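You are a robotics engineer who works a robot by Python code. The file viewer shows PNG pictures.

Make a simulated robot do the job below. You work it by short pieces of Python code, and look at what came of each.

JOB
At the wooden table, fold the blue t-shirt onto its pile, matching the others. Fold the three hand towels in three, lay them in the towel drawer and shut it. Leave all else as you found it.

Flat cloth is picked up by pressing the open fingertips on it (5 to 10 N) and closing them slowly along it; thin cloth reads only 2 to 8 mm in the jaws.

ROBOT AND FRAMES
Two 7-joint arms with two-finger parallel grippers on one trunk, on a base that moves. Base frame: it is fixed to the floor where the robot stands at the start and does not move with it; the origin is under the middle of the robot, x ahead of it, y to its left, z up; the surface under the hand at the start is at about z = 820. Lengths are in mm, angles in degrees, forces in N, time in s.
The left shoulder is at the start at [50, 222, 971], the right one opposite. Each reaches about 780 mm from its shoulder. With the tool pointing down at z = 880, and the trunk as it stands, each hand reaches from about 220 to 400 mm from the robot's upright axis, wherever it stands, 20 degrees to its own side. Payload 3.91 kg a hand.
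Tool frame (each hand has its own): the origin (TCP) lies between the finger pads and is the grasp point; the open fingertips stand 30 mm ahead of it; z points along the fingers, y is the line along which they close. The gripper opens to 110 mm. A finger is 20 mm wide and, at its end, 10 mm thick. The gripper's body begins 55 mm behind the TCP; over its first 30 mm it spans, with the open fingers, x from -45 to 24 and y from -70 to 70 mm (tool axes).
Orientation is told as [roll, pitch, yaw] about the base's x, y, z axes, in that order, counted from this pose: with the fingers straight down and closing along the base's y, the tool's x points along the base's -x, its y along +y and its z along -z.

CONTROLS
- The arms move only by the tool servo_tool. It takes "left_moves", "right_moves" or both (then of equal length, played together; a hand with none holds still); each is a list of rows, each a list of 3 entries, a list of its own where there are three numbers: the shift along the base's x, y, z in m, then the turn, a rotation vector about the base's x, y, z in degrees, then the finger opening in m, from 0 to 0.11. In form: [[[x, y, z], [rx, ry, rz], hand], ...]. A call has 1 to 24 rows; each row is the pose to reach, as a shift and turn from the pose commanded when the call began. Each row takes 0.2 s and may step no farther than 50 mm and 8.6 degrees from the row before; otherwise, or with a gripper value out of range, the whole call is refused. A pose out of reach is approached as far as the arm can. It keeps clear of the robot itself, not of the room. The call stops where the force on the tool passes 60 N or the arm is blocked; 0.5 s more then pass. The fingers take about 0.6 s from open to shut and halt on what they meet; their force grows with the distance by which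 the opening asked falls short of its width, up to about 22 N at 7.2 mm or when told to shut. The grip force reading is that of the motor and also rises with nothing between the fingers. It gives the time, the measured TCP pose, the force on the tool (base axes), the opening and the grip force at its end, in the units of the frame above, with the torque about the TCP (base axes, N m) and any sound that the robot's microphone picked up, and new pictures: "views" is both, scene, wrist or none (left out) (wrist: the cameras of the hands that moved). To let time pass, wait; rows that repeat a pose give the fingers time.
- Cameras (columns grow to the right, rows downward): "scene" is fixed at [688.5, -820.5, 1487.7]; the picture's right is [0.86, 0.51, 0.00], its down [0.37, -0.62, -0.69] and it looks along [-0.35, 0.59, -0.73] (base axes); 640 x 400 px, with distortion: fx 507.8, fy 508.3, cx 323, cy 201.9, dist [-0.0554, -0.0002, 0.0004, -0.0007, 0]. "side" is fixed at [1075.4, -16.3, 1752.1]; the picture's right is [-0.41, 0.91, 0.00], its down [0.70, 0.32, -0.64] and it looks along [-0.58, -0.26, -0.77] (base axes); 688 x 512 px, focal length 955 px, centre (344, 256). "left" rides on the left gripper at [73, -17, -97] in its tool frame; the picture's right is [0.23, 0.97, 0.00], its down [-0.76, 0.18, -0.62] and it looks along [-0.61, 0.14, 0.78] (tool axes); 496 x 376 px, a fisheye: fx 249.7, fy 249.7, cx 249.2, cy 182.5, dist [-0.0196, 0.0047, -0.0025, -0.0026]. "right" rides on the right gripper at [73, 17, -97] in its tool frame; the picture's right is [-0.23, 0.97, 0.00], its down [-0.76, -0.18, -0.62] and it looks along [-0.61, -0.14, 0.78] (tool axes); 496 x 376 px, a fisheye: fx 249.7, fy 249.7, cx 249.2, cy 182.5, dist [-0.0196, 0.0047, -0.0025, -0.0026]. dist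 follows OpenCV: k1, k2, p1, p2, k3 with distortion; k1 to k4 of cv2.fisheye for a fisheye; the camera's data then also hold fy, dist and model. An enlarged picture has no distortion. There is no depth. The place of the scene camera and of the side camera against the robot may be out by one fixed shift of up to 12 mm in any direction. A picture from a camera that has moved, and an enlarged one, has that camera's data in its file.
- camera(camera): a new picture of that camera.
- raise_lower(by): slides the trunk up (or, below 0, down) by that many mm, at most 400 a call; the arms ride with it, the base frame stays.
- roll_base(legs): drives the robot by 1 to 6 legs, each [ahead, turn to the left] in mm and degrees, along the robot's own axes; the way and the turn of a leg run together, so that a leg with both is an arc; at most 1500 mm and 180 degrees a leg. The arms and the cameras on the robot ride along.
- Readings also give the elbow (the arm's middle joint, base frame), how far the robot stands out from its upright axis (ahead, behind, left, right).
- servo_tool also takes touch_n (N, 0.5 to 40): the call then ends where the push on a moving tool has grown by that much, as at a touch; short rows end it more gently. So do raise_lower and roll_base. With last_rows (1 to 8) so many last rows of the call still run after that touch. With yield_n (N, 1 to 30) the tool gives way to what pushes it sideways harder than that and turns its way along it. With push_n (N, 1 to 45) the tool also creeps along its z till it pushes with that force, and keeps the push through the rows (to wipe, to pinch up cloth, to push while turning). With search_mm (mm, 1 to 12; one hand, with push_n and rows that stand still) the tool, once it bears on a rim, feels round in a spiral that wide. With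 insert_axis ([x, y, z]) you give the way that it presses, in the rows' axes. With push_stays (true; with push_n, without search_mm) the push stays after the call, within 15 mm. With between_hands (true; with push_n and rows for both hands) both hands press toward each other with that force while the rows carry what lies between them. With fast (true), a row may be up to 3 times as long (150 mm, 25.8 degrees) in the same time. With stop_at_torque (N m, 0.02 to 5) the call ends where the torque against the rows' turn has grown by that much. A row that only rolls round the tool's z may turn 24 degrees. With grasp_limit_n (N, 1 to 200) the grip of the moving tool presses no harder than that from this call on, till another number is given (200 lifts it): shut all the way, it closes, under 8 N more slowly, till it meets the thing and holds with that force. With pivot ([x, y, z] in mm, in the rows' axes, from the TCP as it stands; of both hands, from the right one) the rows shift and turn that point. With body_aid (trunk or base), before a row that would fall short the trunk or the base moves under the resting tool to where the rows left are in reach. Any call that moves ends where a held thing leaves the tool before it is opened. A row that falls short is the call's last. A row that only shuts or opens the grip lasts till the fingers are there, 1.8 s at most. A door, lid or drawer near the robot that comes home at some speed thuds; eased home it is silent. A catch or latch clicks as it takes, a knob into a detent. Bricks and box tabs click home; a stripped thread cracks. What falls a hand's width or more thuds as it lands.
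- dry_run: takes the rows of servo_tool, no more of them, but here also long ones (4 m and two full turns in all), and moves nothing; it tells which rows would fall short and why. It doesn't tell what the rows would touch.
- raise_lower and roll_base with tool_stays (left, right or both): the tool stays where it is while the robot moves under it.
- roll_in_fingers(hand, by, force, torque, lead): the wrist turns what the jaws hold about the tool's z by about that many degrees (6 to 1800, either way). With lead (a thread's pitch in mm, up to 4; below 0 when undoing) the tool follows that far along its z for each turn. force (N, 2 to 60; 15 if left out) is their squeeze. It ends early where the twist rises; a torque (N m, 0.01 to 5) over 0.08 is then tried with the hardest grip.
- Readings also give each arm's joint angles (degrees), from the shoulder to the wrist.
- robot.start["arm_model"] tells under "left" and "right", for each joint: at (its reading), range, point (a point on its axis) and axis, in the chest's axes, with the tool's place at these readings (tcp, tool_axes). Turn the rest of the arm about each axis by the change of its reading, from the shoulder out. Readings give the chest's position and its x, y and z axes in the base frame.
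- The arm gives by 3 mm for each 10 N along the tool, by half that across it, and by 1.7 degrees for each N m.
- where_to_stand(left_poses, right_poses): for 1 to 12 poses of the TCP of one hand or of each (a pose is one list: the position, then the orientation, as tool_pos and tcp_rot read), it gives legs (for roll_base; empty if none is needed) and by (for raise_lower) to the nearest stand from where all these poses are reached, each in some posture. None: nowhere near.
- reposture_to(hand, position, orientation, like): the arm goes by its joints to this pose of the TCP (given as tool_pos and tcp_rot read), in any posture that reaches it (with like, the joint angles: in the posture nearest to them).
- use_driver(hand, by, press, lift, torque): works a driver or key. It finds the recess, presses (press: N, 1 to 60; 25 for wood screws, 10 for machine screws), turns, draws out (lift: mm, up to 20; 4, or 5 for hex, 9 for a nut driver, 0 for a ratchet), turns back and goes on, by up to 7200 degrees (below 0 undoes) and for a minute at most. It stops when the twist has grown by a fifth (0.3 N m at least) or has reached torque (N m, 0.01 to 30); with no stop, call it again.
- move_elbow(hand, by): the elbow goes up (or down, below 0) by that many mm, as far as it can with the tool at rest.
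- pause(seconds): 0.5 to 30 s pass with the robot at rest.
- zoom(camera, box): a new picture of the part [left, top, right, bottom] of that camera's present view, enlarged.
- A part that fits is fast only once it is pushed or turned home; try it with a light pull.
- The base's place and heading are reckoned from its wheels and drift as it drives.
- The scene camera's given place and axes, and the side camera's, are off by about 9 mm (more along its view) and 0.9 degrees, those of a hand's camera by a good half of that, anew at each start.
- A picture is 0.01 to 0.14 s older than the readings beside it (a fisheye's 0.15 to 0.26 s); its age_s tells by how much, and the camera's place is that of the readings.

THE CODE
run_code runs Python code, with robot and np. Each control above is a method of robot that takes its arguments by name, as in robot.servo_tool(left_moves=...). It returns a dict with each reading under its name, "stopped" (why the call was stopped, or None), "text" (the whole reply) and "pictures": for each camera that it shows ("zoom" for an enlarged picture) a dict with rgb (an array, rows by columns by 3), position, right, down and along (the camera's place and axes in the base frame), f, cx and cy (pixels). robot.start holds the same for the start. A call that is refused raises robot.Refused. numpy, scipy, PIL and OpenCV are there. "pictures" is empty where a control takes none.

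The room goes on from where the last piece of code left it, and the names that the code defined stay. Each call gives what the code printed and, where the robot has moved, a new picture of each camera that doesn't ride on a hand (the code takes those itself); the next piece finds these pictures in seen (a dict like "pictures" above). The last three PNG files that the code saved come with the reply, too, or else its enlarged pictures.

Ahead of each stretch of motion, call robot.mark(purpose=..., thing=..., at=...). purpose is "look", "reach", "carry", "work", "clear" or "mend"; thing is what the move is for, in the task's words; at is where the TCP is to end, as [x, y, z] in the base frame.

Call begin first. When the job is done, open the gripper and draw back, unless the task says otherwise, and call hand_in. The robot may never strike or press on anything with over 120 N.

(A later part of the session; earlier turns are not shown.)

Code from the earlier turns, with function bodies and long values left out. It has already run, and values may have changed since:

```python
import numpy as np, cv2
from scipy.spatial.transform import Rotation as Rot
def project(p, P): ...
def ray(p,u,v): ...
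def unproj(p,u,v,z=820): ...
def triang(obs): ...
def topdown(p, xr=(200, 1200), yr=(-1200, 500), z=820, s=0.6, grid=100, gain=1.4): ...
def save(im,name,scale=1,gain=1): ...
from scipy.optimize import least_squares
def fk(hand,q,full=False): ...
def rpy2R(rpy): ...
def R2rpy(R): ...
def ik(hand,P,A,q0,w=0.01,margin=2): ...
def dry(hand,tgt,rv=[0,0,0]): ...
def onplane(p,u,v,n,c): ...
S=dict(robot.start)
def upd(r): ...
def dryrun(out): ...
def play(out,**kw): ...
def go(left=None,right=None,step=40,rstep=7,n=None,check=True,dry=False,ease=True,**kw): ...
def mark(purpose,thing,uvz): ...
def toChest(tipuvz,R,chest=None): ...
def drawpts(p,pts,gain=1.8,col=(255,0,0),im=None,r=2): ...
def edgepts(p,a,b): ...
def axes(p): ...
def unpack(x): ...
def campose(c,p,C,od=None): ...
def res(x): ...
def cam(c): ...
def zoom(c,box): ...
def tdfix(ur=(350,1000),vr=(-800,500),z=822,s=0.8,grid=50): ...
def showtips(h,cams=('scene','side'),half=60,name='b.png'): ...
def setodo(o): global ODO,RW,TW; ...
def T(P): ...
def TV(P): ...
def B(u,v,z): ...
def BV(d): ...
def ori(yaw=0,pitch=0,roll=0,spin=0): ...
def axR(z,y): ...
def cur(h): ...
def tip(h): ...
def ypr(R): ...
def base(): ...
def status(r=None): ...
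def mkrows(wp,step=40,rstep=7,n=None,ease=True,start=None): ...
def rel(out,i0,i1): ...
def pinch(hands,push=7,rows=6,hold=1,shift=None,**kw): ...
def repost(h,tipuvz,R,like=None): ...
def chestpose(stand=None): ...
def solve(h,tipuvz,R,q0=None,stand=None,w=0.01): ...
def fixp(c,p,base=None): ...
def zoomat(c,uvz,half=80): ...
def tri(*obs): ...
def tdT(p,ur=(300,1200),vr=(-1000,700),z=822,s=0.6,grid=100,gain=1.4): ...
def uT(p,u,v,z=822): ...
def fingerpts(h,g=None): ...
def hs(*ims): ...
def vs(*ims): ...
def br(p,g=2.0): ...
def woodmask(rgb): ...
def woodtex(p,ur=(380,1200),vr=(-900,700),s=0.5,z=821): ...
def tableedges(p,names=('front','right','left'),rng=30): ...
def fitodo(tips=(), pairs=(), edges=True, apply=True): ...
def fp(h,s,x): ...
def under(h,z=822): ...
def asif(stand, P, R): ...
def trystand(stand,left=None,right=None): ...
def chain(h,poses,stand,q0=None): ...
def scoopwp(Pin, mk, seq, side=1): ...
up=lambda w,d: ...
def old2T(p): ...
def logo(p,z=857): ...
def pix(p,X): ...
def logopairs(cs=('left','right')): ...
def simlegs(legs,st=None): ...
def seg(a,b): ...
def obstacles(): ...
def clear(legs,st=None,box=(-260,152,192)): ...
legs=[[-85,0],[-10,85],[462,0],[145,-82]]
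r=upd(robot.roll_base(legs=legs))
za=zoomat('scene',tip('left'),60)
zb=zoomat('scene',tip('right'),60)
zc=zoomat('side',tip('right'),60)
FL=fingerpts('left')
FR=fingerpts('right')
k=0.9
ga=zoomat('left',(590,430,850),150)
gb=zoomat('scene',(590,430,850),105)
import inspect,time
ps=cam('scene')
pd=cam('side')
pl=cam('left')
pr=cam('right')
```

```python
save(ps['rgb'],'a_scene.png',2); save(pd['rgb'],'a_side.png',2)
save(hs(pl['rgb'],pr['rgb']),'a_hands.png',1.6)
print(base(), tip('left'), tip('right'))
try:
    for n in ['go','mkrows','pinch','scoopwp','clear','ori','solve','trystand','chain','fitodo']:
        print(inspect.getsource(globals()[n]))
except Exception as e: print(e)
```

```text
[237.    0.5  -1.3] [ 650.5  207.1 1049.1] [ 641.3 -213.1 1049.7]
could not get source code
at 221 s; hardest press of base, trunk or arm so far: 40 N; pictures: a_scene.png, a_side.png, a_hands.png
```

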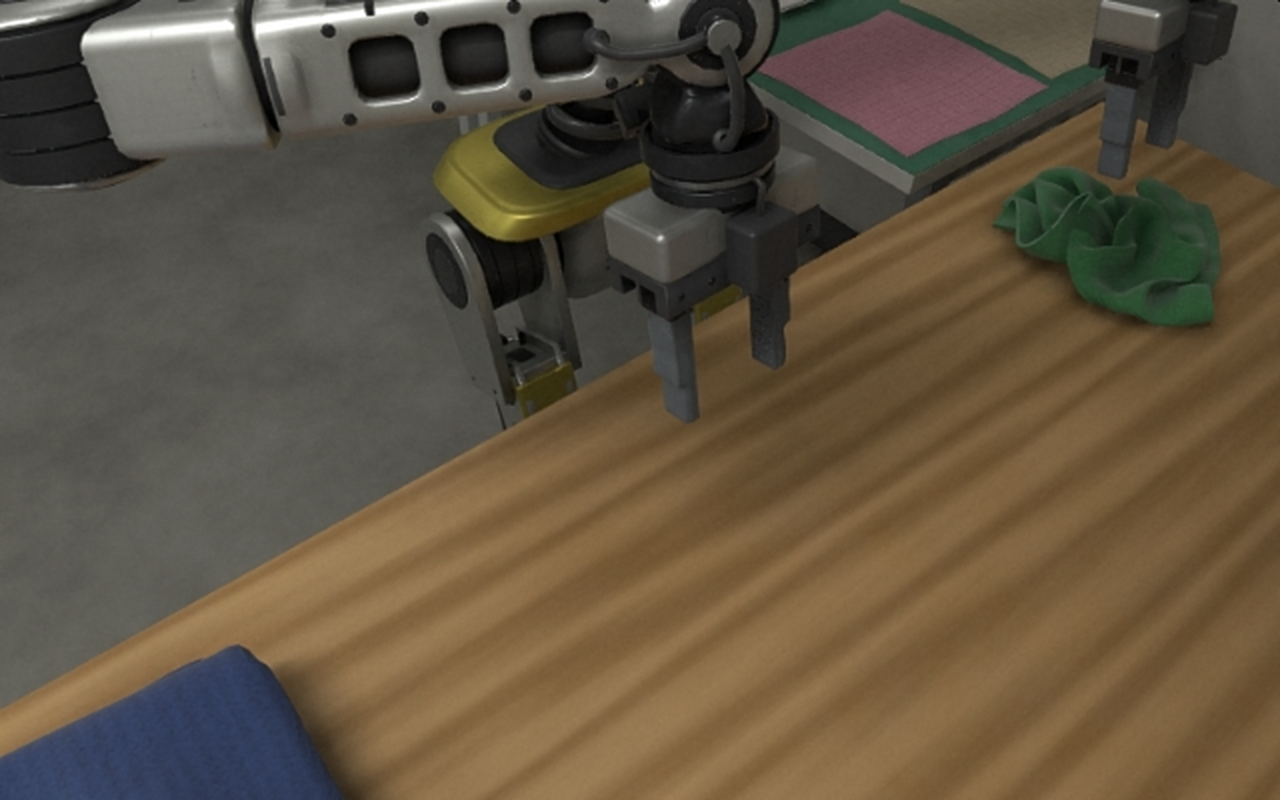

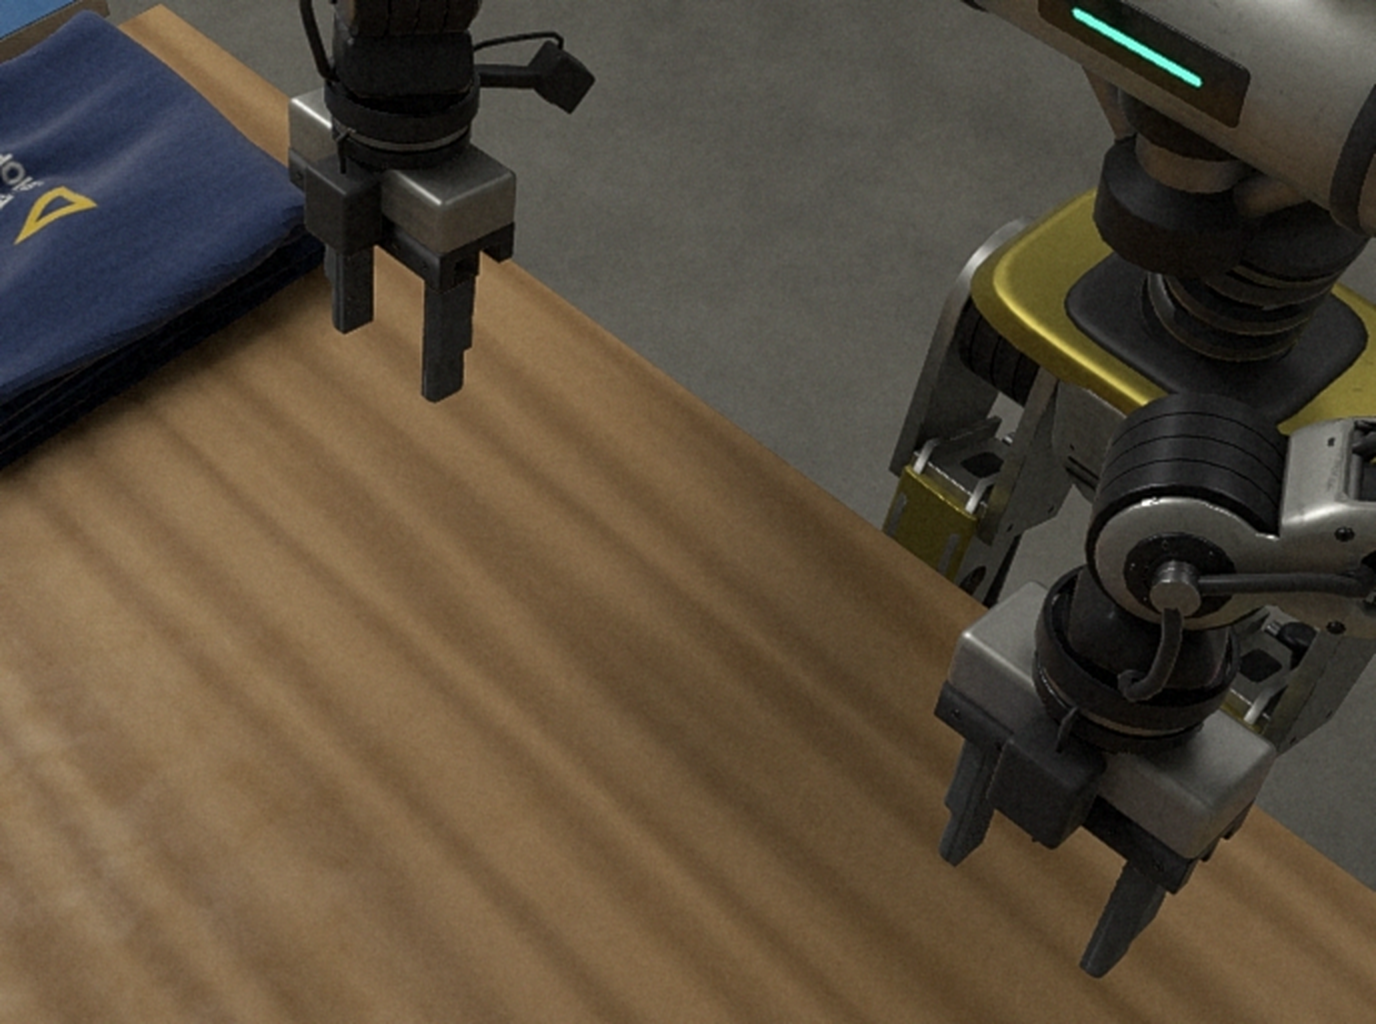

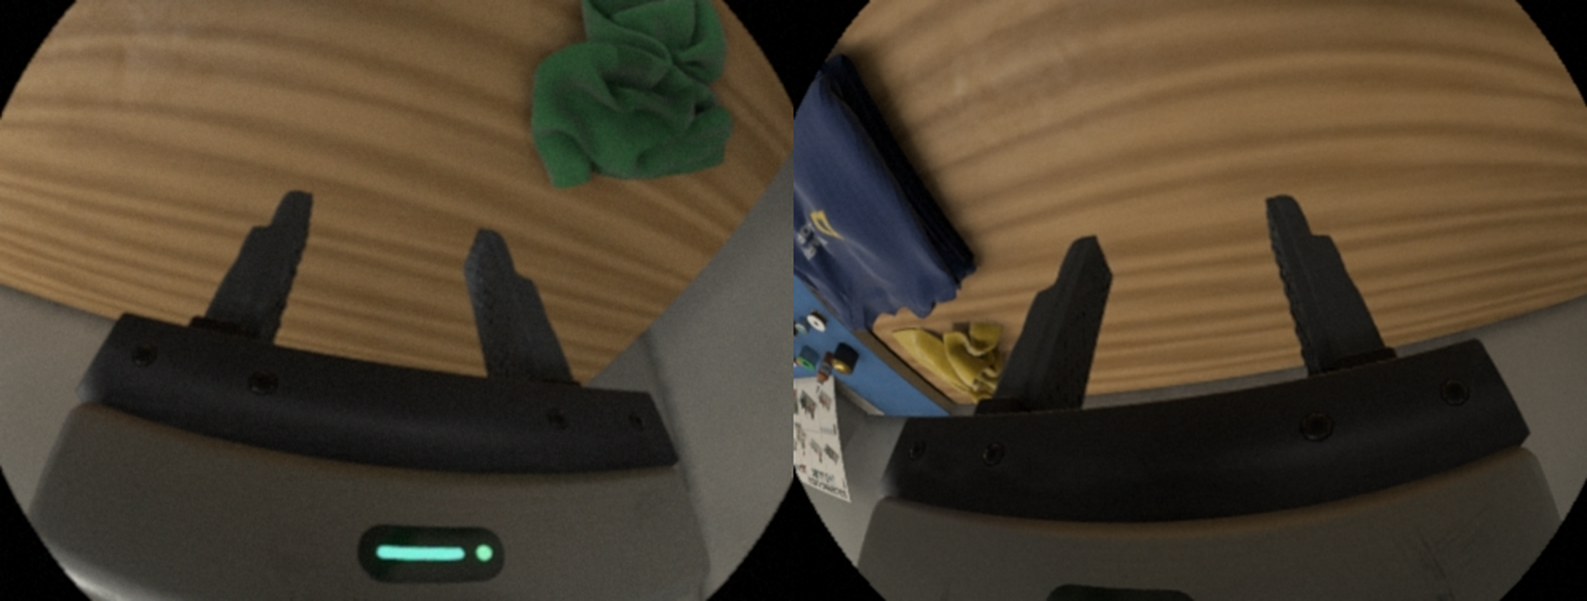

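```python
ga=zoomat('left',(590,430,840),190); gb=zoomat('scene',(590,430,840),80)
print(ga['rgb'].shape,gb['rgb'].shape)
save(np.rot90(br(ga,1.8),2).copy(),'a.png',2); save(br(gb,1.8),'b.png',1.8)
ya=zoomat('right',(1000,-680,840),90); save(np.rot90(br(ya,1.8),2).copy(),'c.png',2)
```

```text
(496, 496, 3) (397, 640, 3)
at 221 s; hardest press of base, trunk or arm so far: 40 N; pictures: a.png, b.png, c.png
```

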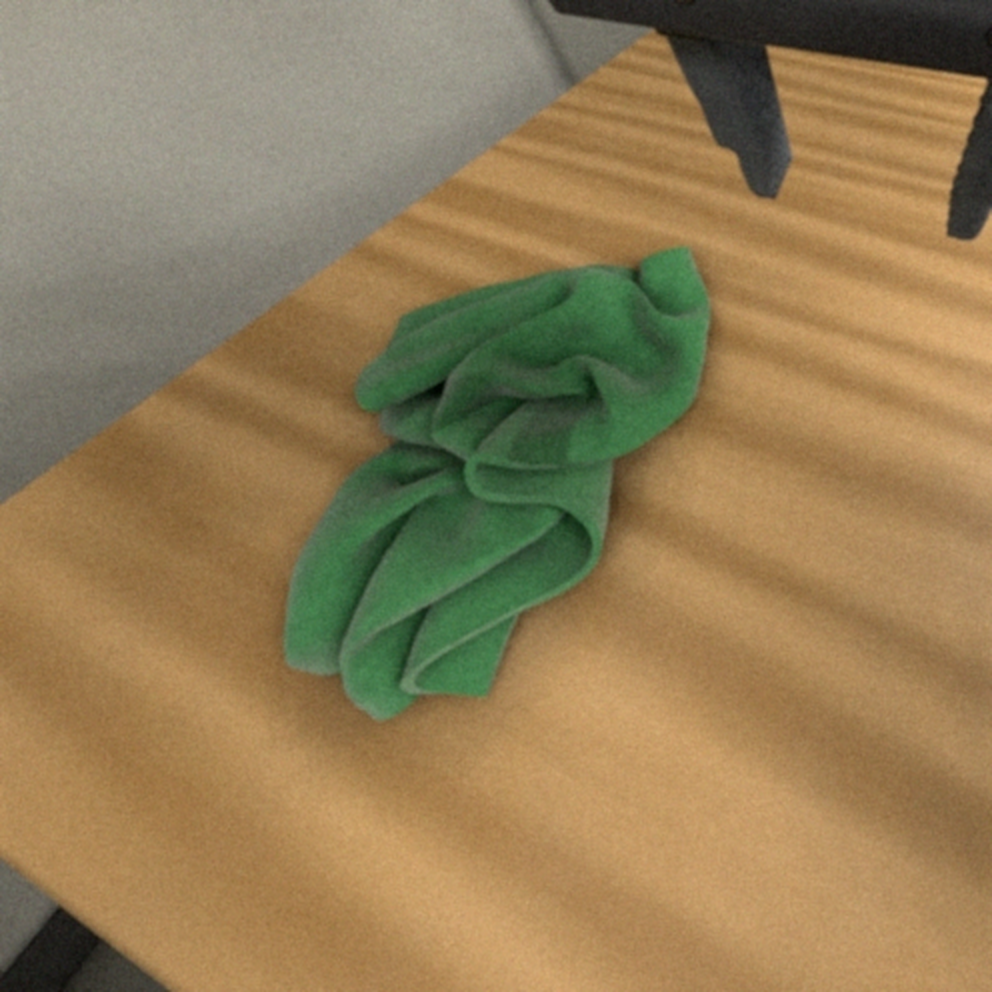

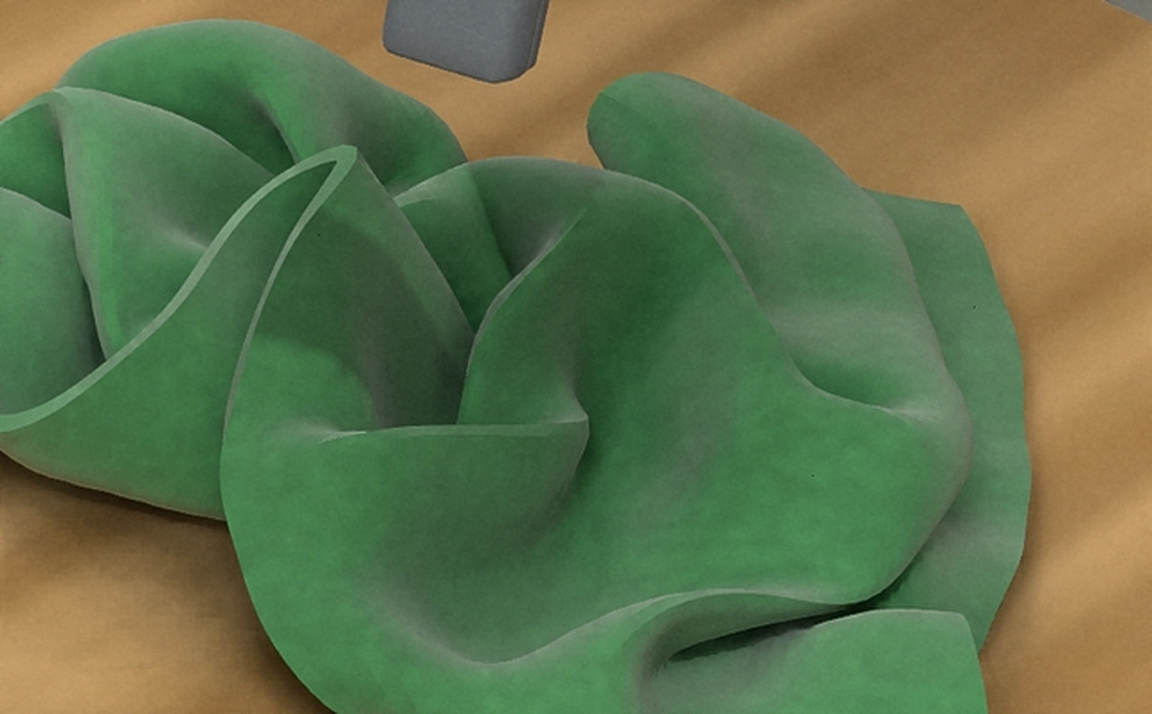

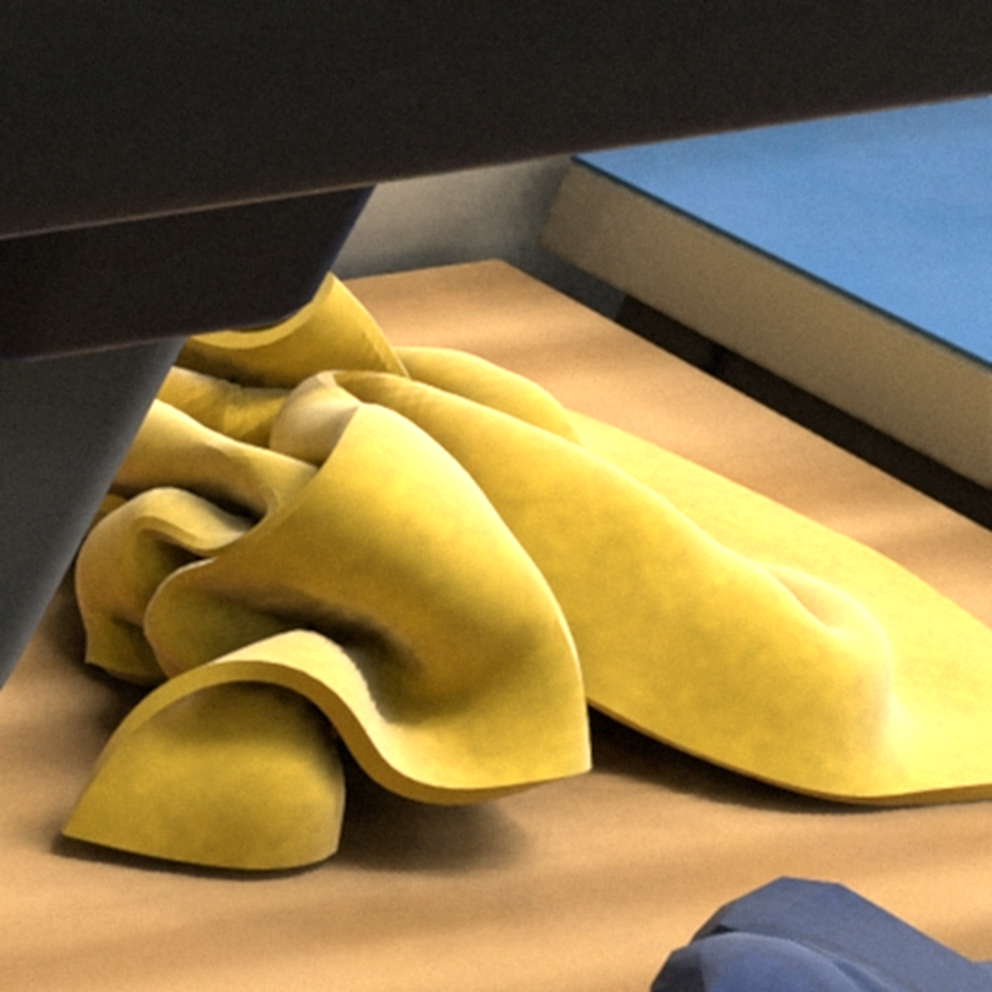

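```python
print({k:(v if not isinstance(v,dict) else list(v.keys())) for k,v in S.items() if k not in('text','pictures')})
print(S['text'] if 'text' in S else '')
print([ (j['range']) for j in robot.start['arm_model']['right']['joints']] if 'joints' in robot.start['arm_model']['right'] else robot.start['arm_model']['right'])
print(solve('right',(367,-504,740),ori(-90,-35)))
print(np.round(ori(-90,-35),2)); print(np.round(ori(0,-35),2))
```

```text
{'stopped': None, 't': 220.6, 'left_tool_pos': [701.8, -42.2, 1078.6], 'left_tcp_rot': [-0.2, -10.0, -18.1], 'left_wrist_force': [-1.3, 0.0, 0.1], 'left_moment': [0.07, -0.27, -0.01], 'left_opening': 60.8, 'left_grip_force': 0.1, 'left_joint angles': [128.9, 52.6, -122.7, 119.9, 100.6, -74.3, 64.1], 'left_elbow': [603.0, 245.0, 1314.0], 'right_tool_pos': [550.2, -434.3, 1079.2], 'right_tcp_rot': [-0.1, -10.3, -18.3], 'right_wrist_force': [-0.7, -0.2, 1.6], 'right_moment': [0.06, -0.02, 0.03], 'right_opening': 58.9, 'right_grip_force': 0.1, 'right_joint angles': [105.4, 55.4, -94.6, 119.8, 92.6, -87.8, 61.2], 'right_elbow': [294.0, -605.0, 1249.0], 'trunk travel left (down, up)': [-443.0, 40.0], 'robot x, y, heading': [247.6, -97.8, -21.2], 'stands out': [440.0, 290.0, 520.0, 520.0], 'chest position': [246.7, -97.0, 1200.8], 'chest axes': [[0.9315, -0.3638, 0.0], [0.3638, 0.9315, -0.0001], [0.0001, 0.0001, 1.0]], 'arm_model': ['left', 'right'], "left joints allow a turn about the tool's z of": [230.0, -110.0], "right joints allow a turn about the tool's z of": [110.0, -230.0], 'left_mean force': [-2.05, 0.36, -1.15], 'right_mean force': [-0.64, 0.71, -0.96], 'stops so far': 3, 'stopped in leg 2': 'the robot was blocked (trunk on something outside, left, 0.74 m up); the commanded pose is now the measured one', 'the trunk leant on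 something, up to 7 N': '', 'the trunk leant on something, up to 11 N': '', 'the trunk leant on something, up to 40 N': '', 'hardest press of base, trunk or arm so far': '40 N', 'stopped in leg 3': 'the robot was blocked (trunk on something outside, left, 0.74 m up); the commanded pose is now the measured one', 'the trunk leant on something, up to 45 N': ''}
t: 0.0
left_tool_pos: [429.9, -52.3, 980.5]
left_tcp_rot: [0.1, 0.0, 0.1]
left_wrist_force: [0.0, 0.0, 0.0]
left_moment: [0.0, 0.0, 0.0]
left_opening: 110.0
left_grip_force: 0.1
left_joint angles: [121.1, 0.3, -95.3, 67.4, 120.7, -97.4, 67.8]
left_elbow: [306.0, 204.0, 1124.0]
right_tool_pos: [348.2, -384.9, 995.6]
right_tcp_rot: [-0.1, 0.0, 0.1]
right_wrist_force: [0.0, 0.0, 0.0]
right_moment: [0.0, 0.0, 0.0]
right_opening: 110.0
right_grip_force: 0.2
right_joint angles: [-3.4, 121.6, 21.4, 101.5, 124.6, -98.4, 21.1]
right_elbow: [78.0, -472.0, 1132.0]
trunk travel left (down, up): [-213.0, 269.0]
robot x, y, heading: [1.1, -0.6, 0.2]
stands out: [480.0, 290.0, 290.0, 540.0]
chest position: [-0.0, -0.0, 971.4]
chest axes: [[1.0, 0.0, 0.0], [0.0, 1.0, 0.0], [0.0, 0.0, 1.0]]
{'at': [-3.37, 121.6, 21.44, 101.53, 124.65, -98.41, 21.1], 'range': [[-66.0, 170.0], [-23.0, 147.0], [-147.0, 147.0], [2.0, 144.0], [-164.0, 164.0], [-115.0, 115.0], [-172.0, 172.0]], 'point': [[50.0, -157.8, 0.0], [50.0, -222.2, 0.0], [52.8, -298.3, 46.7], [78.1, -471.9, 160.8], [167.5, -454.8, 185.5], [348.1, -384.7, 214.2], [348.1, -384.8, 159.2]], 'axis': [[0.0, -1.0, 0.0], [-0.9983, 0.0, 0.0588], [0.0308, -0.8517, 0.5231], [-0.3183, 0.4877, 0.8129], [0.9222, 0.358, 0.1463], [0.3616, -0.9323, 0.0016], [0.0006, -0.0015, -1.0]], 'slides': [False, False, False, False, False, False, False], 'tcp': [348.2, -385.0, 24.2], 'tool_axes': [[-1.0, -0.0017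, -0.0006], [-0.0017, 1.0, -0.0015], [0.0006, -0.0015, -1.0]]}
(array([  55.9,   84.1, -130.1,  118.9,   15.4,  -69.3,  167.1]), np.float64(0.0), np.float64(0.0), array([ 303.4, -517.7, 1164.6]))
[[-0.   1.   0. ]
 [ 0.8  0.  -0.6]
 [-0.6 -0.  -0.8]]
[[-0.8  0.   0.6]
 [ 0.   1.   0. ]
 [-0.6  0.  -0.8]]
at 221 s; hardest press of base, trunk or arm so far: 40 N; pictures: none, as the robot has not moved
```

```python
def leanu(a,ysign=-1):
    a=np.radians(a); z=np.array([np.sin(a),0,-np.cos(a)]); y=ysign*np.array([np.cos(a),0,np.sin(a)])
    return axR(z,y)
print(np.round(leanu(30),2), np.round(ori(90),2))
for a in (15,30,45):
  for ys in (-1,1):
    q=None
    print('lean',a,ys)
    for u in (367,267,167,67,-33):
        q,e1,e2,el=solve('right',(u,-504,738),leanu(a,ys),q0=q)
        print('  ',u,np.round(q),round(e1,1),round(e2,1),np.round(el))
```

```text
[[ 0.  -0.9  0.5]
 [-1.  -0.   0. ]
 [ 0.  -0.5 -0.9]] [[-0. -1.  0.]
 [-1.  0.  0.]
 [ 0.  0. -1.]]
lean 15 -1
   367 [  50.  103. -124.  108.   15.   -7.  -23.] 0.0 0.0 [ 226. -515. 1226.]
   267 [  46.  106. -138.  106.  -84.  -15.   70.] 0.0 0.0 [ 212. -510. 1239.]
   167 [  25.   93. -145.   98.  -87.  -45.   80.] 0.0 0.0 [ 255. -520. 1199.]
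   67 [  -3.   74. -145.   83.  -76.  -73.   86.] 0.0 0.0 [ 252. -505. 1109.]
   -33 [ -29.   56. -139.   60.  -66.  -85.   95.] 0.0 0.0 [ 176. -461. 1055.]
lean 15 1
   367 [  85.  115. -145.  108.   63.  -19.   95.] 0.0 0.0 [ 157. -494. 1195.]
   267 [  59.  112. -145.  106.   93.    8.   68.] 0.0 0.0 [ 180. -501. 1238.]
   167 [  25.   93. -145.   98.   93.   45.   80.] 0.0 0.0 [ 255. -520. 1200.]
   67 [  -3.   74. -145.   83.  104.   73.   86.] 0.0 0.0 [ 252. -505. 1109.]
   -33 [ -29.   56. -139.   60.  114.   85.   95.] 0.0 0.0 [ 176. -461. 1055.]
lean 30 -1
   367 [  40.   99. -128.  104.  -84.  -28.   75.] 0.0 0.0 [ 243. -518. 1217.]
   267 [  31.   94. -141.   99.  -88.  -50.   81.] 0.0 0.0 [ 255. -520. 1200.]
   167 [   8.   78. -145.   87.  -80.  -77.   85.] 0.0 0.0 [ 267. -511. 1127.]
   67 [ -18.   62. -140.   68.  -69.  -94.   92.] 0.0 0.0 [ 212. -477. 1061.]
   -33 [ -46.   42. -131.   29.  -58.  -96.  107.] 0.0 0.0 [ 100. -405. 1049.]
lean 30 1
   367 [  63.  104. -145.  104.   92.   21.   74.] 0.0 0.0 [ 213. -513. 1214.]
   267 [  35.   94. -145.   99.   91.   49.   81.] 0.0 0.0 [ 253. -520. 1200.]
   167 [   8.   78. -145.   87.  100.   77.   85.] 0.0 0.0 [ 267. -511. 1127.]
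   67 [ -18.   62. -140.   68.  111.   94.   92.] 0.0 0.0 [ 212. -477. 1062.]
   -33 [ -46.   42. -131.   29.  122.   96.  107.] 0.0 0.0 [ 100. -405. 1048.]
lean 45 -1
   367 [  42.   88. -145.   96.  -86.  -58.   82.] 0.0 0.0 [ 274. -520. 1175.]
   267 [  19.   78. -145.   88.  -81.  -81.   85.] 0.0 0.0 [ 280. -512. 1127.]
   167 [  -6.   65. -142.   72.  -71. -100.   90.] 0.0 0.0 [ 243. -485. 1065.]
   67 [ -32.   49. -134.   45.  -60. -107.  101.] 0.0 0.0 [ 155. -435. 1033.]
   -33 [ -53.   31. -137.    8.  -41. -100.  115.] 28.9 3.5 [  57. -356. 1055.]
lean 45 1
   367 [  42.   88. -145.   96.   94.   58.   82.] 0.0 0.0 [ 274. -520. 1175.]
   267 [  19.   78. -145.   88.   99.   81.   84.] 0.0 0.0 [ 280. -512. 1128.]
   167 [  -6.   65. -142.   73.  109.  100.   90.] 0.0 0.0 [ 243. -485. 1065.]
   67 [ -32.   49. -134.   45.  120.  107.  101.] 0.0 0.0 [ 155. -435. 1033.]
   -33 [ -53.   31. -136.    8.  139.  100.  115.] 28.8 3.5 [  57. -356. 1055.]
at 221 s; hardest press of base, trunk or arm so far: 40 N; pictures: none, as the robot has not moved
```

```python
H=np.array([367,-504,745.])
for ys in (1,-1):
    R=leanu(30,ys); z=R[:,2]
    try:
        r=go(right=[((440,-420,960),ori(-55*ys,-15),40),(H-90*z,R,34),(H+14*z,R,34),(H+14*z+[-100,0,0],R,34),(H+14*z+[-330,0,0],R,34)],dry=True,step=48,rstep=8.4,ease=False)
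        print(ys,r if not isinstance(r,dict) else r.get('text'))
    except Exception as e: print(ys,'ERR',str(e)[:1500])
```

```text
28 rows: right hand would fall short: row 5, 6, 7, 8, 9, 10, 11, 12, 13, 14 (row 5: joint 4 at its end (1 is at the shoulder); short by 22.0 mm and 4.0 degrees; another posture of the arm reaches the last pose; with body_aid the robot looks for a place from which the rows are in reach)
1 None
26 rows: right hand would fall short: row 19, 20, 21, 22, 23, 24 (row 19: joint 2, 3 at its end (1 is at the shoulder); short by 74.0 mm and 0.0 degrees; another posture of the arm reaches the last pose; with body_aid the robot looks for a place from which the rows are in reach)
-1 None
at 221 s; hardest press of base, trunk or arm so far: 40 N; pictures: scene, side
```

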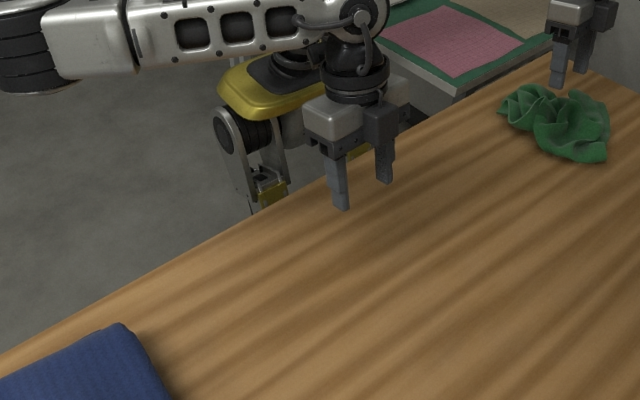

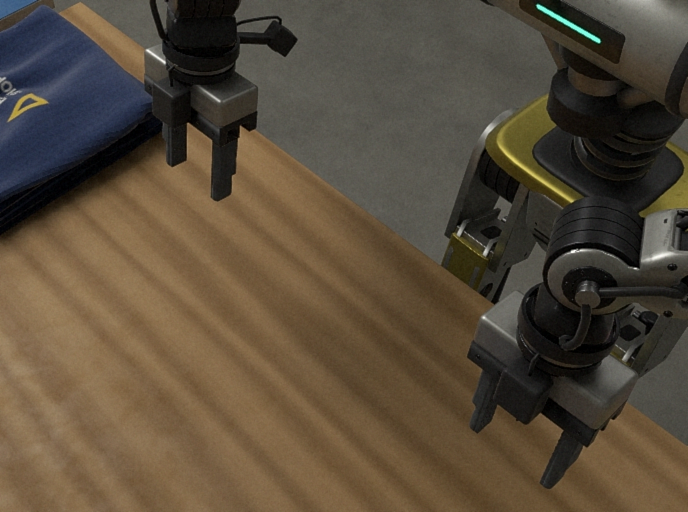

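```python
q=np.array(S['right_joint angles']); o=fk('right',q,True); print([np.shape(x) for x in o]); print(np.round(o[0]),np.round(o[2]) if len(o)>2 else '')
print(chestpose())
```

```text
[(3,), (3, 3), (7, 3)]
[ 405. -204. -122.] [[  50. -158.    0.]
 [  50. -222.    0.]
 [  99. -296.   14.]
 [ 229. -456.   48.]
 [ 287. -382.   56.]
 [ 371. -205.   65.]
 [ 381. -205.   11.]]
(array([ 235.9,    0.9, 1200.8]), array([[ 1.,  0.,  0.],
       [-0.,  1.,  0.],
       [ 0., -0.,  1.]]))
at 221 s; hardest press of base, trunk or arm so far: 40 N; pictures: none, as the robot has not moved
```

```python
RNG=np.array(robot.start['arm_model']['right']['range'])
RNGL=np.array(robot.start['arm_model']['left']['range'])
def toC(P,R,stand=None):
    if stand is None: c,A=chestpose()
    else:
        c=np.array([stand[0],stand[1],stand[3]],float); A=Rot.from_euler('z',stand[2],degrees=True).as_matrix()
    tcp=np.array(P,float)-30*R[:,2]
    return A.T@(tcp-c),A.T@R,c,A
def swiv(h,q):
    p,A,J=fk(h,q,True); s,e,w=J[1],J[3],J[5]
    n=(w-s)/np.linalg.norm(w-s); d=np.array([0,0,-1.]); a=d-n*(d@n); a/=np.linalg.norm(a); b=np.cross(n,a)
    sg=1 if h=='right' else -1
    return np.degrees(np.arctan2(sg*((e-s)@b),(e-s)@a))
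def iksw(h,P,R,sw,q0,stand=None):
    p,A,c,Ac=toC(P,R,stand); rg=RNG if h=='right' else RNGL
    def f_(q):
        pp,AA=fk(h,q)[:2]
        return np.r_[pp-p,200*Rot.from_matrix(AA@A.T).as_rotvec(),((swiv(h,q)-sw+180)%360-180)*1.0]
    r=least_squares(f_,np.clip(q0,rg[:,0]+1.1,rg[:,1]-1.1),bounds=(rg[:,0]+1,rg[:,1]-1))
    J=fk(h,r.x,True)[2]
    return r.x,np.linalg.norm(r.fun),c+Ac@J[3]
print(swiv('right',np.array(S['right_joint angles'])),swiv('left',np.array(S['left_joint angles'])))
for cz in (1200,1090):
  for sw in (30,50,70,90):
    print('cz',cz,'sw',sw)
    q=np.array([0,45,-90,100,-80,-40,70.])
    for u in (367,217,67,-13):
        q,e,el=iksw('right',(u,-504,735),leanu(25,-1),sw,q,stand=(237,0,-1.3,cz))
        print('   ',u,np.round(q),round(e,1),np.round(el))
```

```text
-93.21926283997362 -109.38749354789509
cz 1200 sw 30
    367 [-65. 112. -46. 110. -74. -50.  86.] 124.9 [ 371. -506. 1229.]
    217 [-65.  93. -60. 101. -83. -61.  79.] 106.5 [ 276. -521. 1189.]
    67 [ -18.   58. -146.   66.  -64.  -96.   93.] 56.4 [ 209. -467. 1045.]
    -13 [ -37.   44. -146.   40.  -50.  -98.  105.] 37.6 [ 131. -418. 1032.]
cz 1200 sw 50
    367 [-65. 111. -45. 109. -73. -49.  85.] 105.7 [ 368. -507. 1228.]
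    217 [-65.  92. -59. 100. -84. -60.  79.] 87.0 [ 275. -521. 1189.]
    67 [ -16.   60. -146.   68.  -65.  -94.   92.] 37.7 [ 217. -473. 1051.]
    -13 [ -34.   46. -146.   46.  -53.  -97.  102.] 18.8 [ 146. -428. 1032.]
cz 1200 sw 70
    367 [-65. 111. -44. 109. -73. -47.  85.] 86.6 [ 365. -509. 1226.]
    217 [-65.  92. -58.  99. -84. -59.  80.] 67.5 [ 274. -521. 1188.]
    67 [ -14.   62. -146.   71.  -67.  -92.   91.] 19.0 [ 224. -479. 1057.]
    -13 [ -31.   49. -146.   50.  -55.  -97.  100.] 0.0 [ 157. -436. 1033.]
cz 1200 sw 90
    367 [-65. 110. -43. 108. -73. -46.  84.] 67.5 [ 361. -510. 1224.]
    217 [-65.  92. -57.  99. -84. -58.  80.] 48.1 [ 272. -521. 1187.]
    67 [ -12.   64. -146.   73.  -69.  -89.   90.] 0.3 [ 231. -484. 1065.]
    -13 [ -41.   54. -120.   50.  -74.  -89.   97.] 0.0 [ 146. -452. 1065.]
cz 1090 sw 30
    367 [-65. 134. -63. 123. -75. -68.  97.] 103.0 [ 455. -455. 1163.]
    217 [-65. 108. -77. 114. -85. -79.  83.] 90.2 [ 345. -514. 1118.]
    67 [ -21.   72. -146.   82.  -76. -106.   86.] 62.2 [ 223. -501.  999.]
    -13 [ -37.   57. -146.   64.  -62. -113.   95.] 41.8 [ 161. -465.  963.]
cz 1090 sw 50
    367 [-65. 133. -63. 123. -75. -67.  96.] 83.3 [ 454. -456. 1162.]
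    217 [-65. 108. -77. 113. -85. -78.  83.] 70.4 [ 346. -513. 1118.]
    67 [ -19.   74. -146.   84.  -78. -103.   85.] 43.7 [ 229. -505. 1008.]
    -13 [ -35.   59. -146.   67.  -64. -111.   93.] 22.8 [ 169. -470.  966.]
cz 1090 sw 70
    367 [-65. 133. -62. 122. -75. -67.  96.] 63.7 [ 453. -457. 1162.]
    217 [-65. 108. -76. 113. -85. -78.  83.] 50.6 [ 346. -513. 1118.]
    67 [ -17.   76. -146.   86.  -80. -100.   85.] 25.3 [ 236. -509. 1018.]
    -13 [ -33.   61. -146.   69.  -66. -110.   92.] 3.9 [ 177. -476.  970.]
cz 1090 sw 90
    367 [-65. 133. -61. 122. -74. -66.  96.] 44.0 [ 452. -458. 1161.]
    217 [-65. 108. -76. 113. -85. -77.  84.] 30.9 [ 346. -513. 1118.]
    67 [ -15.   79. -146.   88.  -82.  -97.   84.] 7.1 [ 242. -513. 1029.]
    -13 [ -48.   67. -119.   70.  -80. -100.   89.] 0.0 [ 172. -489. 1010.]
at 221 s; hardest press of base, trunk or arm so far: 40 N; pictures: none, as the robot has not moved
```

```python
def swiv(h,q):
    p,A,J=fk(h,q,True); s,e,w=J[1],J[3],J[5]
    n=(w-s)/np.linalg.norm(w-s); d=np.array([0,0,-1.]); a=d-n*(d@n); a/=np.linalg.norm(a); b=np.cross(n,a)
    sg=-1 if h=='right' else 1
    return np.degrees(np.arctan2(sg*((e-s)@b),(e-s)@a))
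for cz in (1200,1090):
  for sw in (50,80,110,140):
    print('cz',cz,'sw',sw)
    q=np.array([-10,45,-30,100,80,-40,-70.])
    for u in (367,217,67,-13):
        q,e,el=iksw('right',(u,-504,735),leanu(25,-1),sw,q,stand=(237,0,-1.3,cz))
        print('   ',u,np.round(q),round(e,1),np.round(el))
```

```text
cz 1200 sw 50
    367 [ -37.    6.   58.  105.   55.  -74. -147.] 0.0 [ 111. -267.  959.]
    217 [ -41.   -3.   79.   98.   63.  -82. -171.] 7.4 [  90. -220.  971.]
    67 [ -58.   -2.   76.   88.   73.  -75. -171.] 61.6 [  32. -225. 1037.]
    -13 [ -64.   -1.   74.   81.   75.  -71. -171.] 93.6 [  17. -230. 1063.]
cz 1200 sw 80
    367 [ -56.   21.   44.  105.   66.  -53. -133.] 0.0 [  61. -337. 1034.]
    217 [ -58.    3.   62.   97.   79.  -64. -167.] 0.0 [  35. -249. 1035.]
    67 [ -65.   -0.   67.   88.   80.  -67. -171.] 52.1 [  15. -235. 1067.]
    -13 [ -65.   -1.   72.   81.   76.  -68. -171.] 86.5 [  14. -232. 1068.]
cz 1200 sw 110
    367 [ -65.   31.   37.  105.   72.  -39. -127.] 13.2 [  60. -383. 1081.]
    217 [ -65.    7.   54.   96.   86.  -55. -167.] 18.7 [  20. -271. 1066.]
    67 [ -65.    0.   66.   87.   80.  -66. -171.] 55.9 [  15. -237. 1067.]
    -13 [ -65.   -1.   71.   80.   76.  -67. -171.] 89.1 [  15. -233. 1068.]
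cz 1200 sw 140
    367 [  77.  113. -146.  106.  151.    2. -171.] 12.7 [ 167. -499. 1209.]
    217 [  89.  146. -146.   98.  121.  -25. -171.] 17.9 [  37. -393. 1189.]
    67 [  83.  146. -146.   87.  121.  -35. -171.] 82.0 [  37. -393. 1212.]
    -13 [  86.  146. -146.   76.  118.  -44. -171.] 119.2 [  37. -393. 1201.]
cz 1090 sw 50
    367 [ -42.   10.   68.  121.   62.  -88. -135.] 0.0 [  92. -290.  870.]
    217 [ -44.   -2.   90.  113.   70.  -98. -162.] 0.0 [  76. -226.  874.]
    67 [ -58.   -4.   94.   97.   79.  -95. -171.] 40.9 [  28. -217.  934.]
    -13 [ -65.   -4.   93.   89.   80.  -91. -171.] 76.7 [  11. -218.  965.]
cz 1090 sw 80
    367 [ -65.   21.   59.  121.   73.  -65. -125.] 1.2 [  38. -342.  966.]
    217 [ -65.    0.   75.  113.   84.  -76. -157.] 3.6 [  14. -238.  959.]
    67 [ -65.   -4.   87.   97.   85.  -87. -171.] 36.1 [  12. -215.  963.]
    -13 [ -65.   -4.   92.   89.   80.  -90. -171.] 74.0 [  11. -217.  965.]
cz 1090 sw 110
    367 [ -65.   22.   59.  121.   74.  -64. -125.] 31.0 [  39. -344.  966.]
    217 [ -65.    0.   74.  112.   84.  -76. -158.] 33.4 [  14. -238.  959.]
    67 [ -65.   -4.   86.   97.   85.  -87. -171.] 50.4 [  12. -214.  963.]
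    -13 [ -65.   -4.   91.   89.   80.  -89. -171.] 82.7 [  12. -215.  964.]
cz 1090 sw 140
    367 [ -65.   22.   58.  120.   74.  -63. -125.] 60.8 [  40. -347.  967.]
    217 [ -65.    0.   74.  112.   85.  -75. -159.] 63.2 [  14. -238.  959.]
    67 [ -65.   -5.   86.   97.   84.  -86. -171.] 74.5 [  12. -213.  963.]
    -13 [ -65.   -5.   91.   90.   80.  -88. -171.] 99.8 [  12. -213.  964.]
at 221 s; hardest press of base, trunk or arm so far: 40 N; pictures: none, as the robot has not moved
```

```python
b0=base()
def tryat(stand,h,wps,**kw):
    # waypoints given in the table frame for a base that stands at 'stand' -> same relative poses for the present base
    b=base(); Rz=Rot.from_euler('z',b[2]-stand[2],degrees=True).as_matrix()
    dz=(S['chest position'][2]-stand[3]) if len(stand)>3 else 0
    w2=[(Rz@(np.array(P,float)-[stand[0],stand[1],0])+[b[0],b[1],dz],Rz@R,g) for P,R,g in wps]
    go(**{h:w2},dry=True,**kw)
for u0,hd in ((60,-1.3),(20,-1.3),(60,-12)):
  for ys in (1,-1):
    for lean in (22,):
        R=leanu(lean,ys); z=R[:,2]
        print(u0,hd,ys,lean,end=': ')
        tryat((u0,0,hd),'right',[(H-90*z,R,34),(H+14*z,R,34),(H+14*z+[-330,0,0],R,34)],step=49,rstep=8.5,ease=False)
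```

```text
60 -1.3 1 22: 40 rows: right hand would fall short: row 22, 23, 24 (row 22: joint 3, 7 at its end (1 is at the shoulder); short by 12.0 mm and 0.0 degrees; another posture of the arm reaches the last pose; with body_aid the robot looks for a place from which the rows are in reach)
60 -1.3 -1 22: 39 rows: every row is in reach
20 -1.3 1 22: 40 rows: right hand would fall short: row 23, 24 (row 23: joint 3, 7 at its end (1 is at the shoulder); short by 23.0 mm and 0.0 degrees; another posture of the arm reaches the last pose; with body_aid the robot looks for a place from which the rows are in reach)
20 -1.3 -1 22: 39 rows: every row is in reach
60 -12 1 22: 38 rows: every row is in reach
60 -12 -1 22: 42 rows: every row is in reach
at 221 s; hardest press of base, trunk or arm so far: 40 N; pictures: scene, side
```

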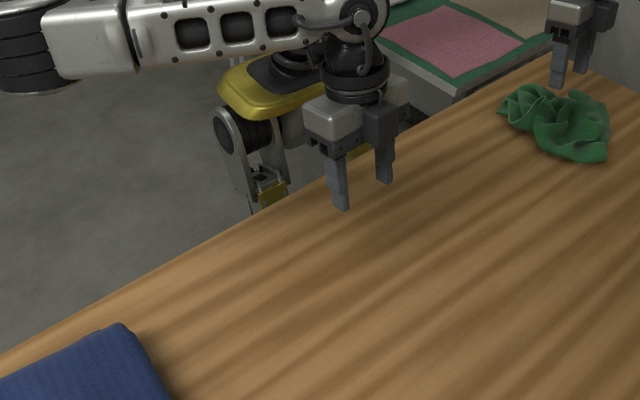

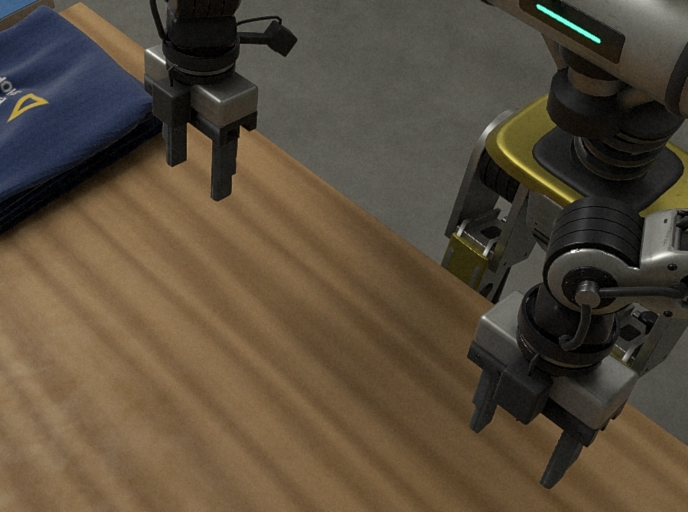

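```python
print('clear',clear([[-180,0]]))
R=leanu(24,-1); z=R[:,2]
mark('reach','towel drawer handle',H-85*z)
upd(robot.roll_base(legs=[[-180,0]])); status()
print(base())
go(right=[((385,-400,940),ori(55,-8),44),(H-85*z,R,34)],dry=True,step=45,rstep=8)
```

```text
end [57.1  4.7 -1.3] {'handle': (235, 235, 286), 'drawer': (43, 53, 200), 'rail': (71, 91, 251), 'green': (127, 122, 122), 'blue': (686, 688, 725), 'legR': (606, 608, 646)}
clear [57.1  4.7 -1.3]
left tip [ 472.1  212.  1049.5] ypr [  1.8 -10.   -0.2] F [-1.8 -0.6 -0.5] open 60.8 gf 0.0 q [ 129   53 -123  120  101  -74   64] elb [ 277.  448. 1314.]
right tip [ 462.9 -208.4 1050. ] ypr [  1.6 -10.3  -0.1] F [0.1 0.4 1.5] open 58.9 gf 0.0 q [105  55 -95 120  93 -88  61] elb [ 276. -456. 1249.]
t 222.4 base [59.9  4.9 -1.2] chest z 1200.9
[59.9  4.9 -1.2]
13 rows: every row is in reach
at 222 s; hardest press of base, trunk or arm so far: 40 N; pictures: scene, side
```

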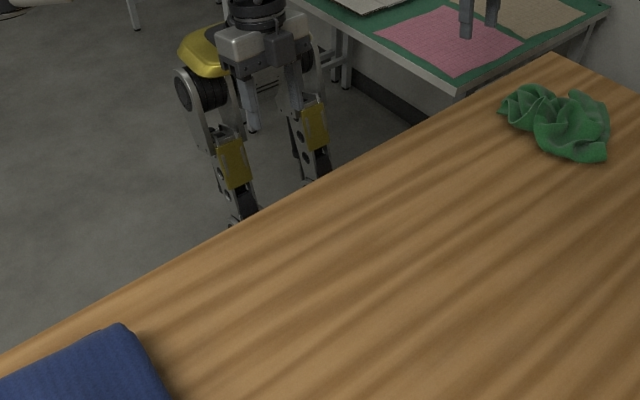

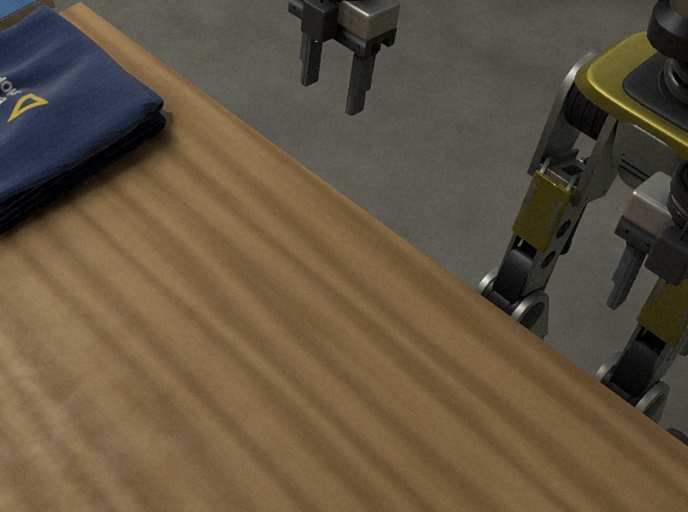

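```python
pr0=cam('right'); pl0=cam('left')
go(right=[((385,-400,940),ori(55,-8),44),(H-85*z,R,34)],step=45,rstep=8); status()
pr=cam('right')
bar=[(367,v,745) for v in range(-574,-433,20)]+[(405,v,820) for v in range(-800,-200,50)]
save(hs(br(pl0,1.6),br(pr0,1.6)),'a.png',1.6)
save(drawpts(pr,bar,2.0),'b.png',2.4)
```

```text
left tip [ 471.8  212.  1049.3] ypr [  1.8 -10.   -0.2] F [-1.2 -0.6  0.8] open 60.8 gf 0.0 q [ 129   53 -122  120  101  -75   64] elb [ 275.  449. 1312.]
right tip [ 332.9 -503.4  822.2] ypr [ 90.    0.1 -23.9] F [-0.4  0.6  0.3] open 33.9 gf 0.0 q [  83  109 -121  111   72  -30  -82] elb [  13. -503. 1198.]
t 226.1 base [59.3  5.  -1.2] chest z 1197.6
at 226 s; hardest press of base, trunk or arm so far: 40 N; pictures: scene, side, a.png, b.png
```

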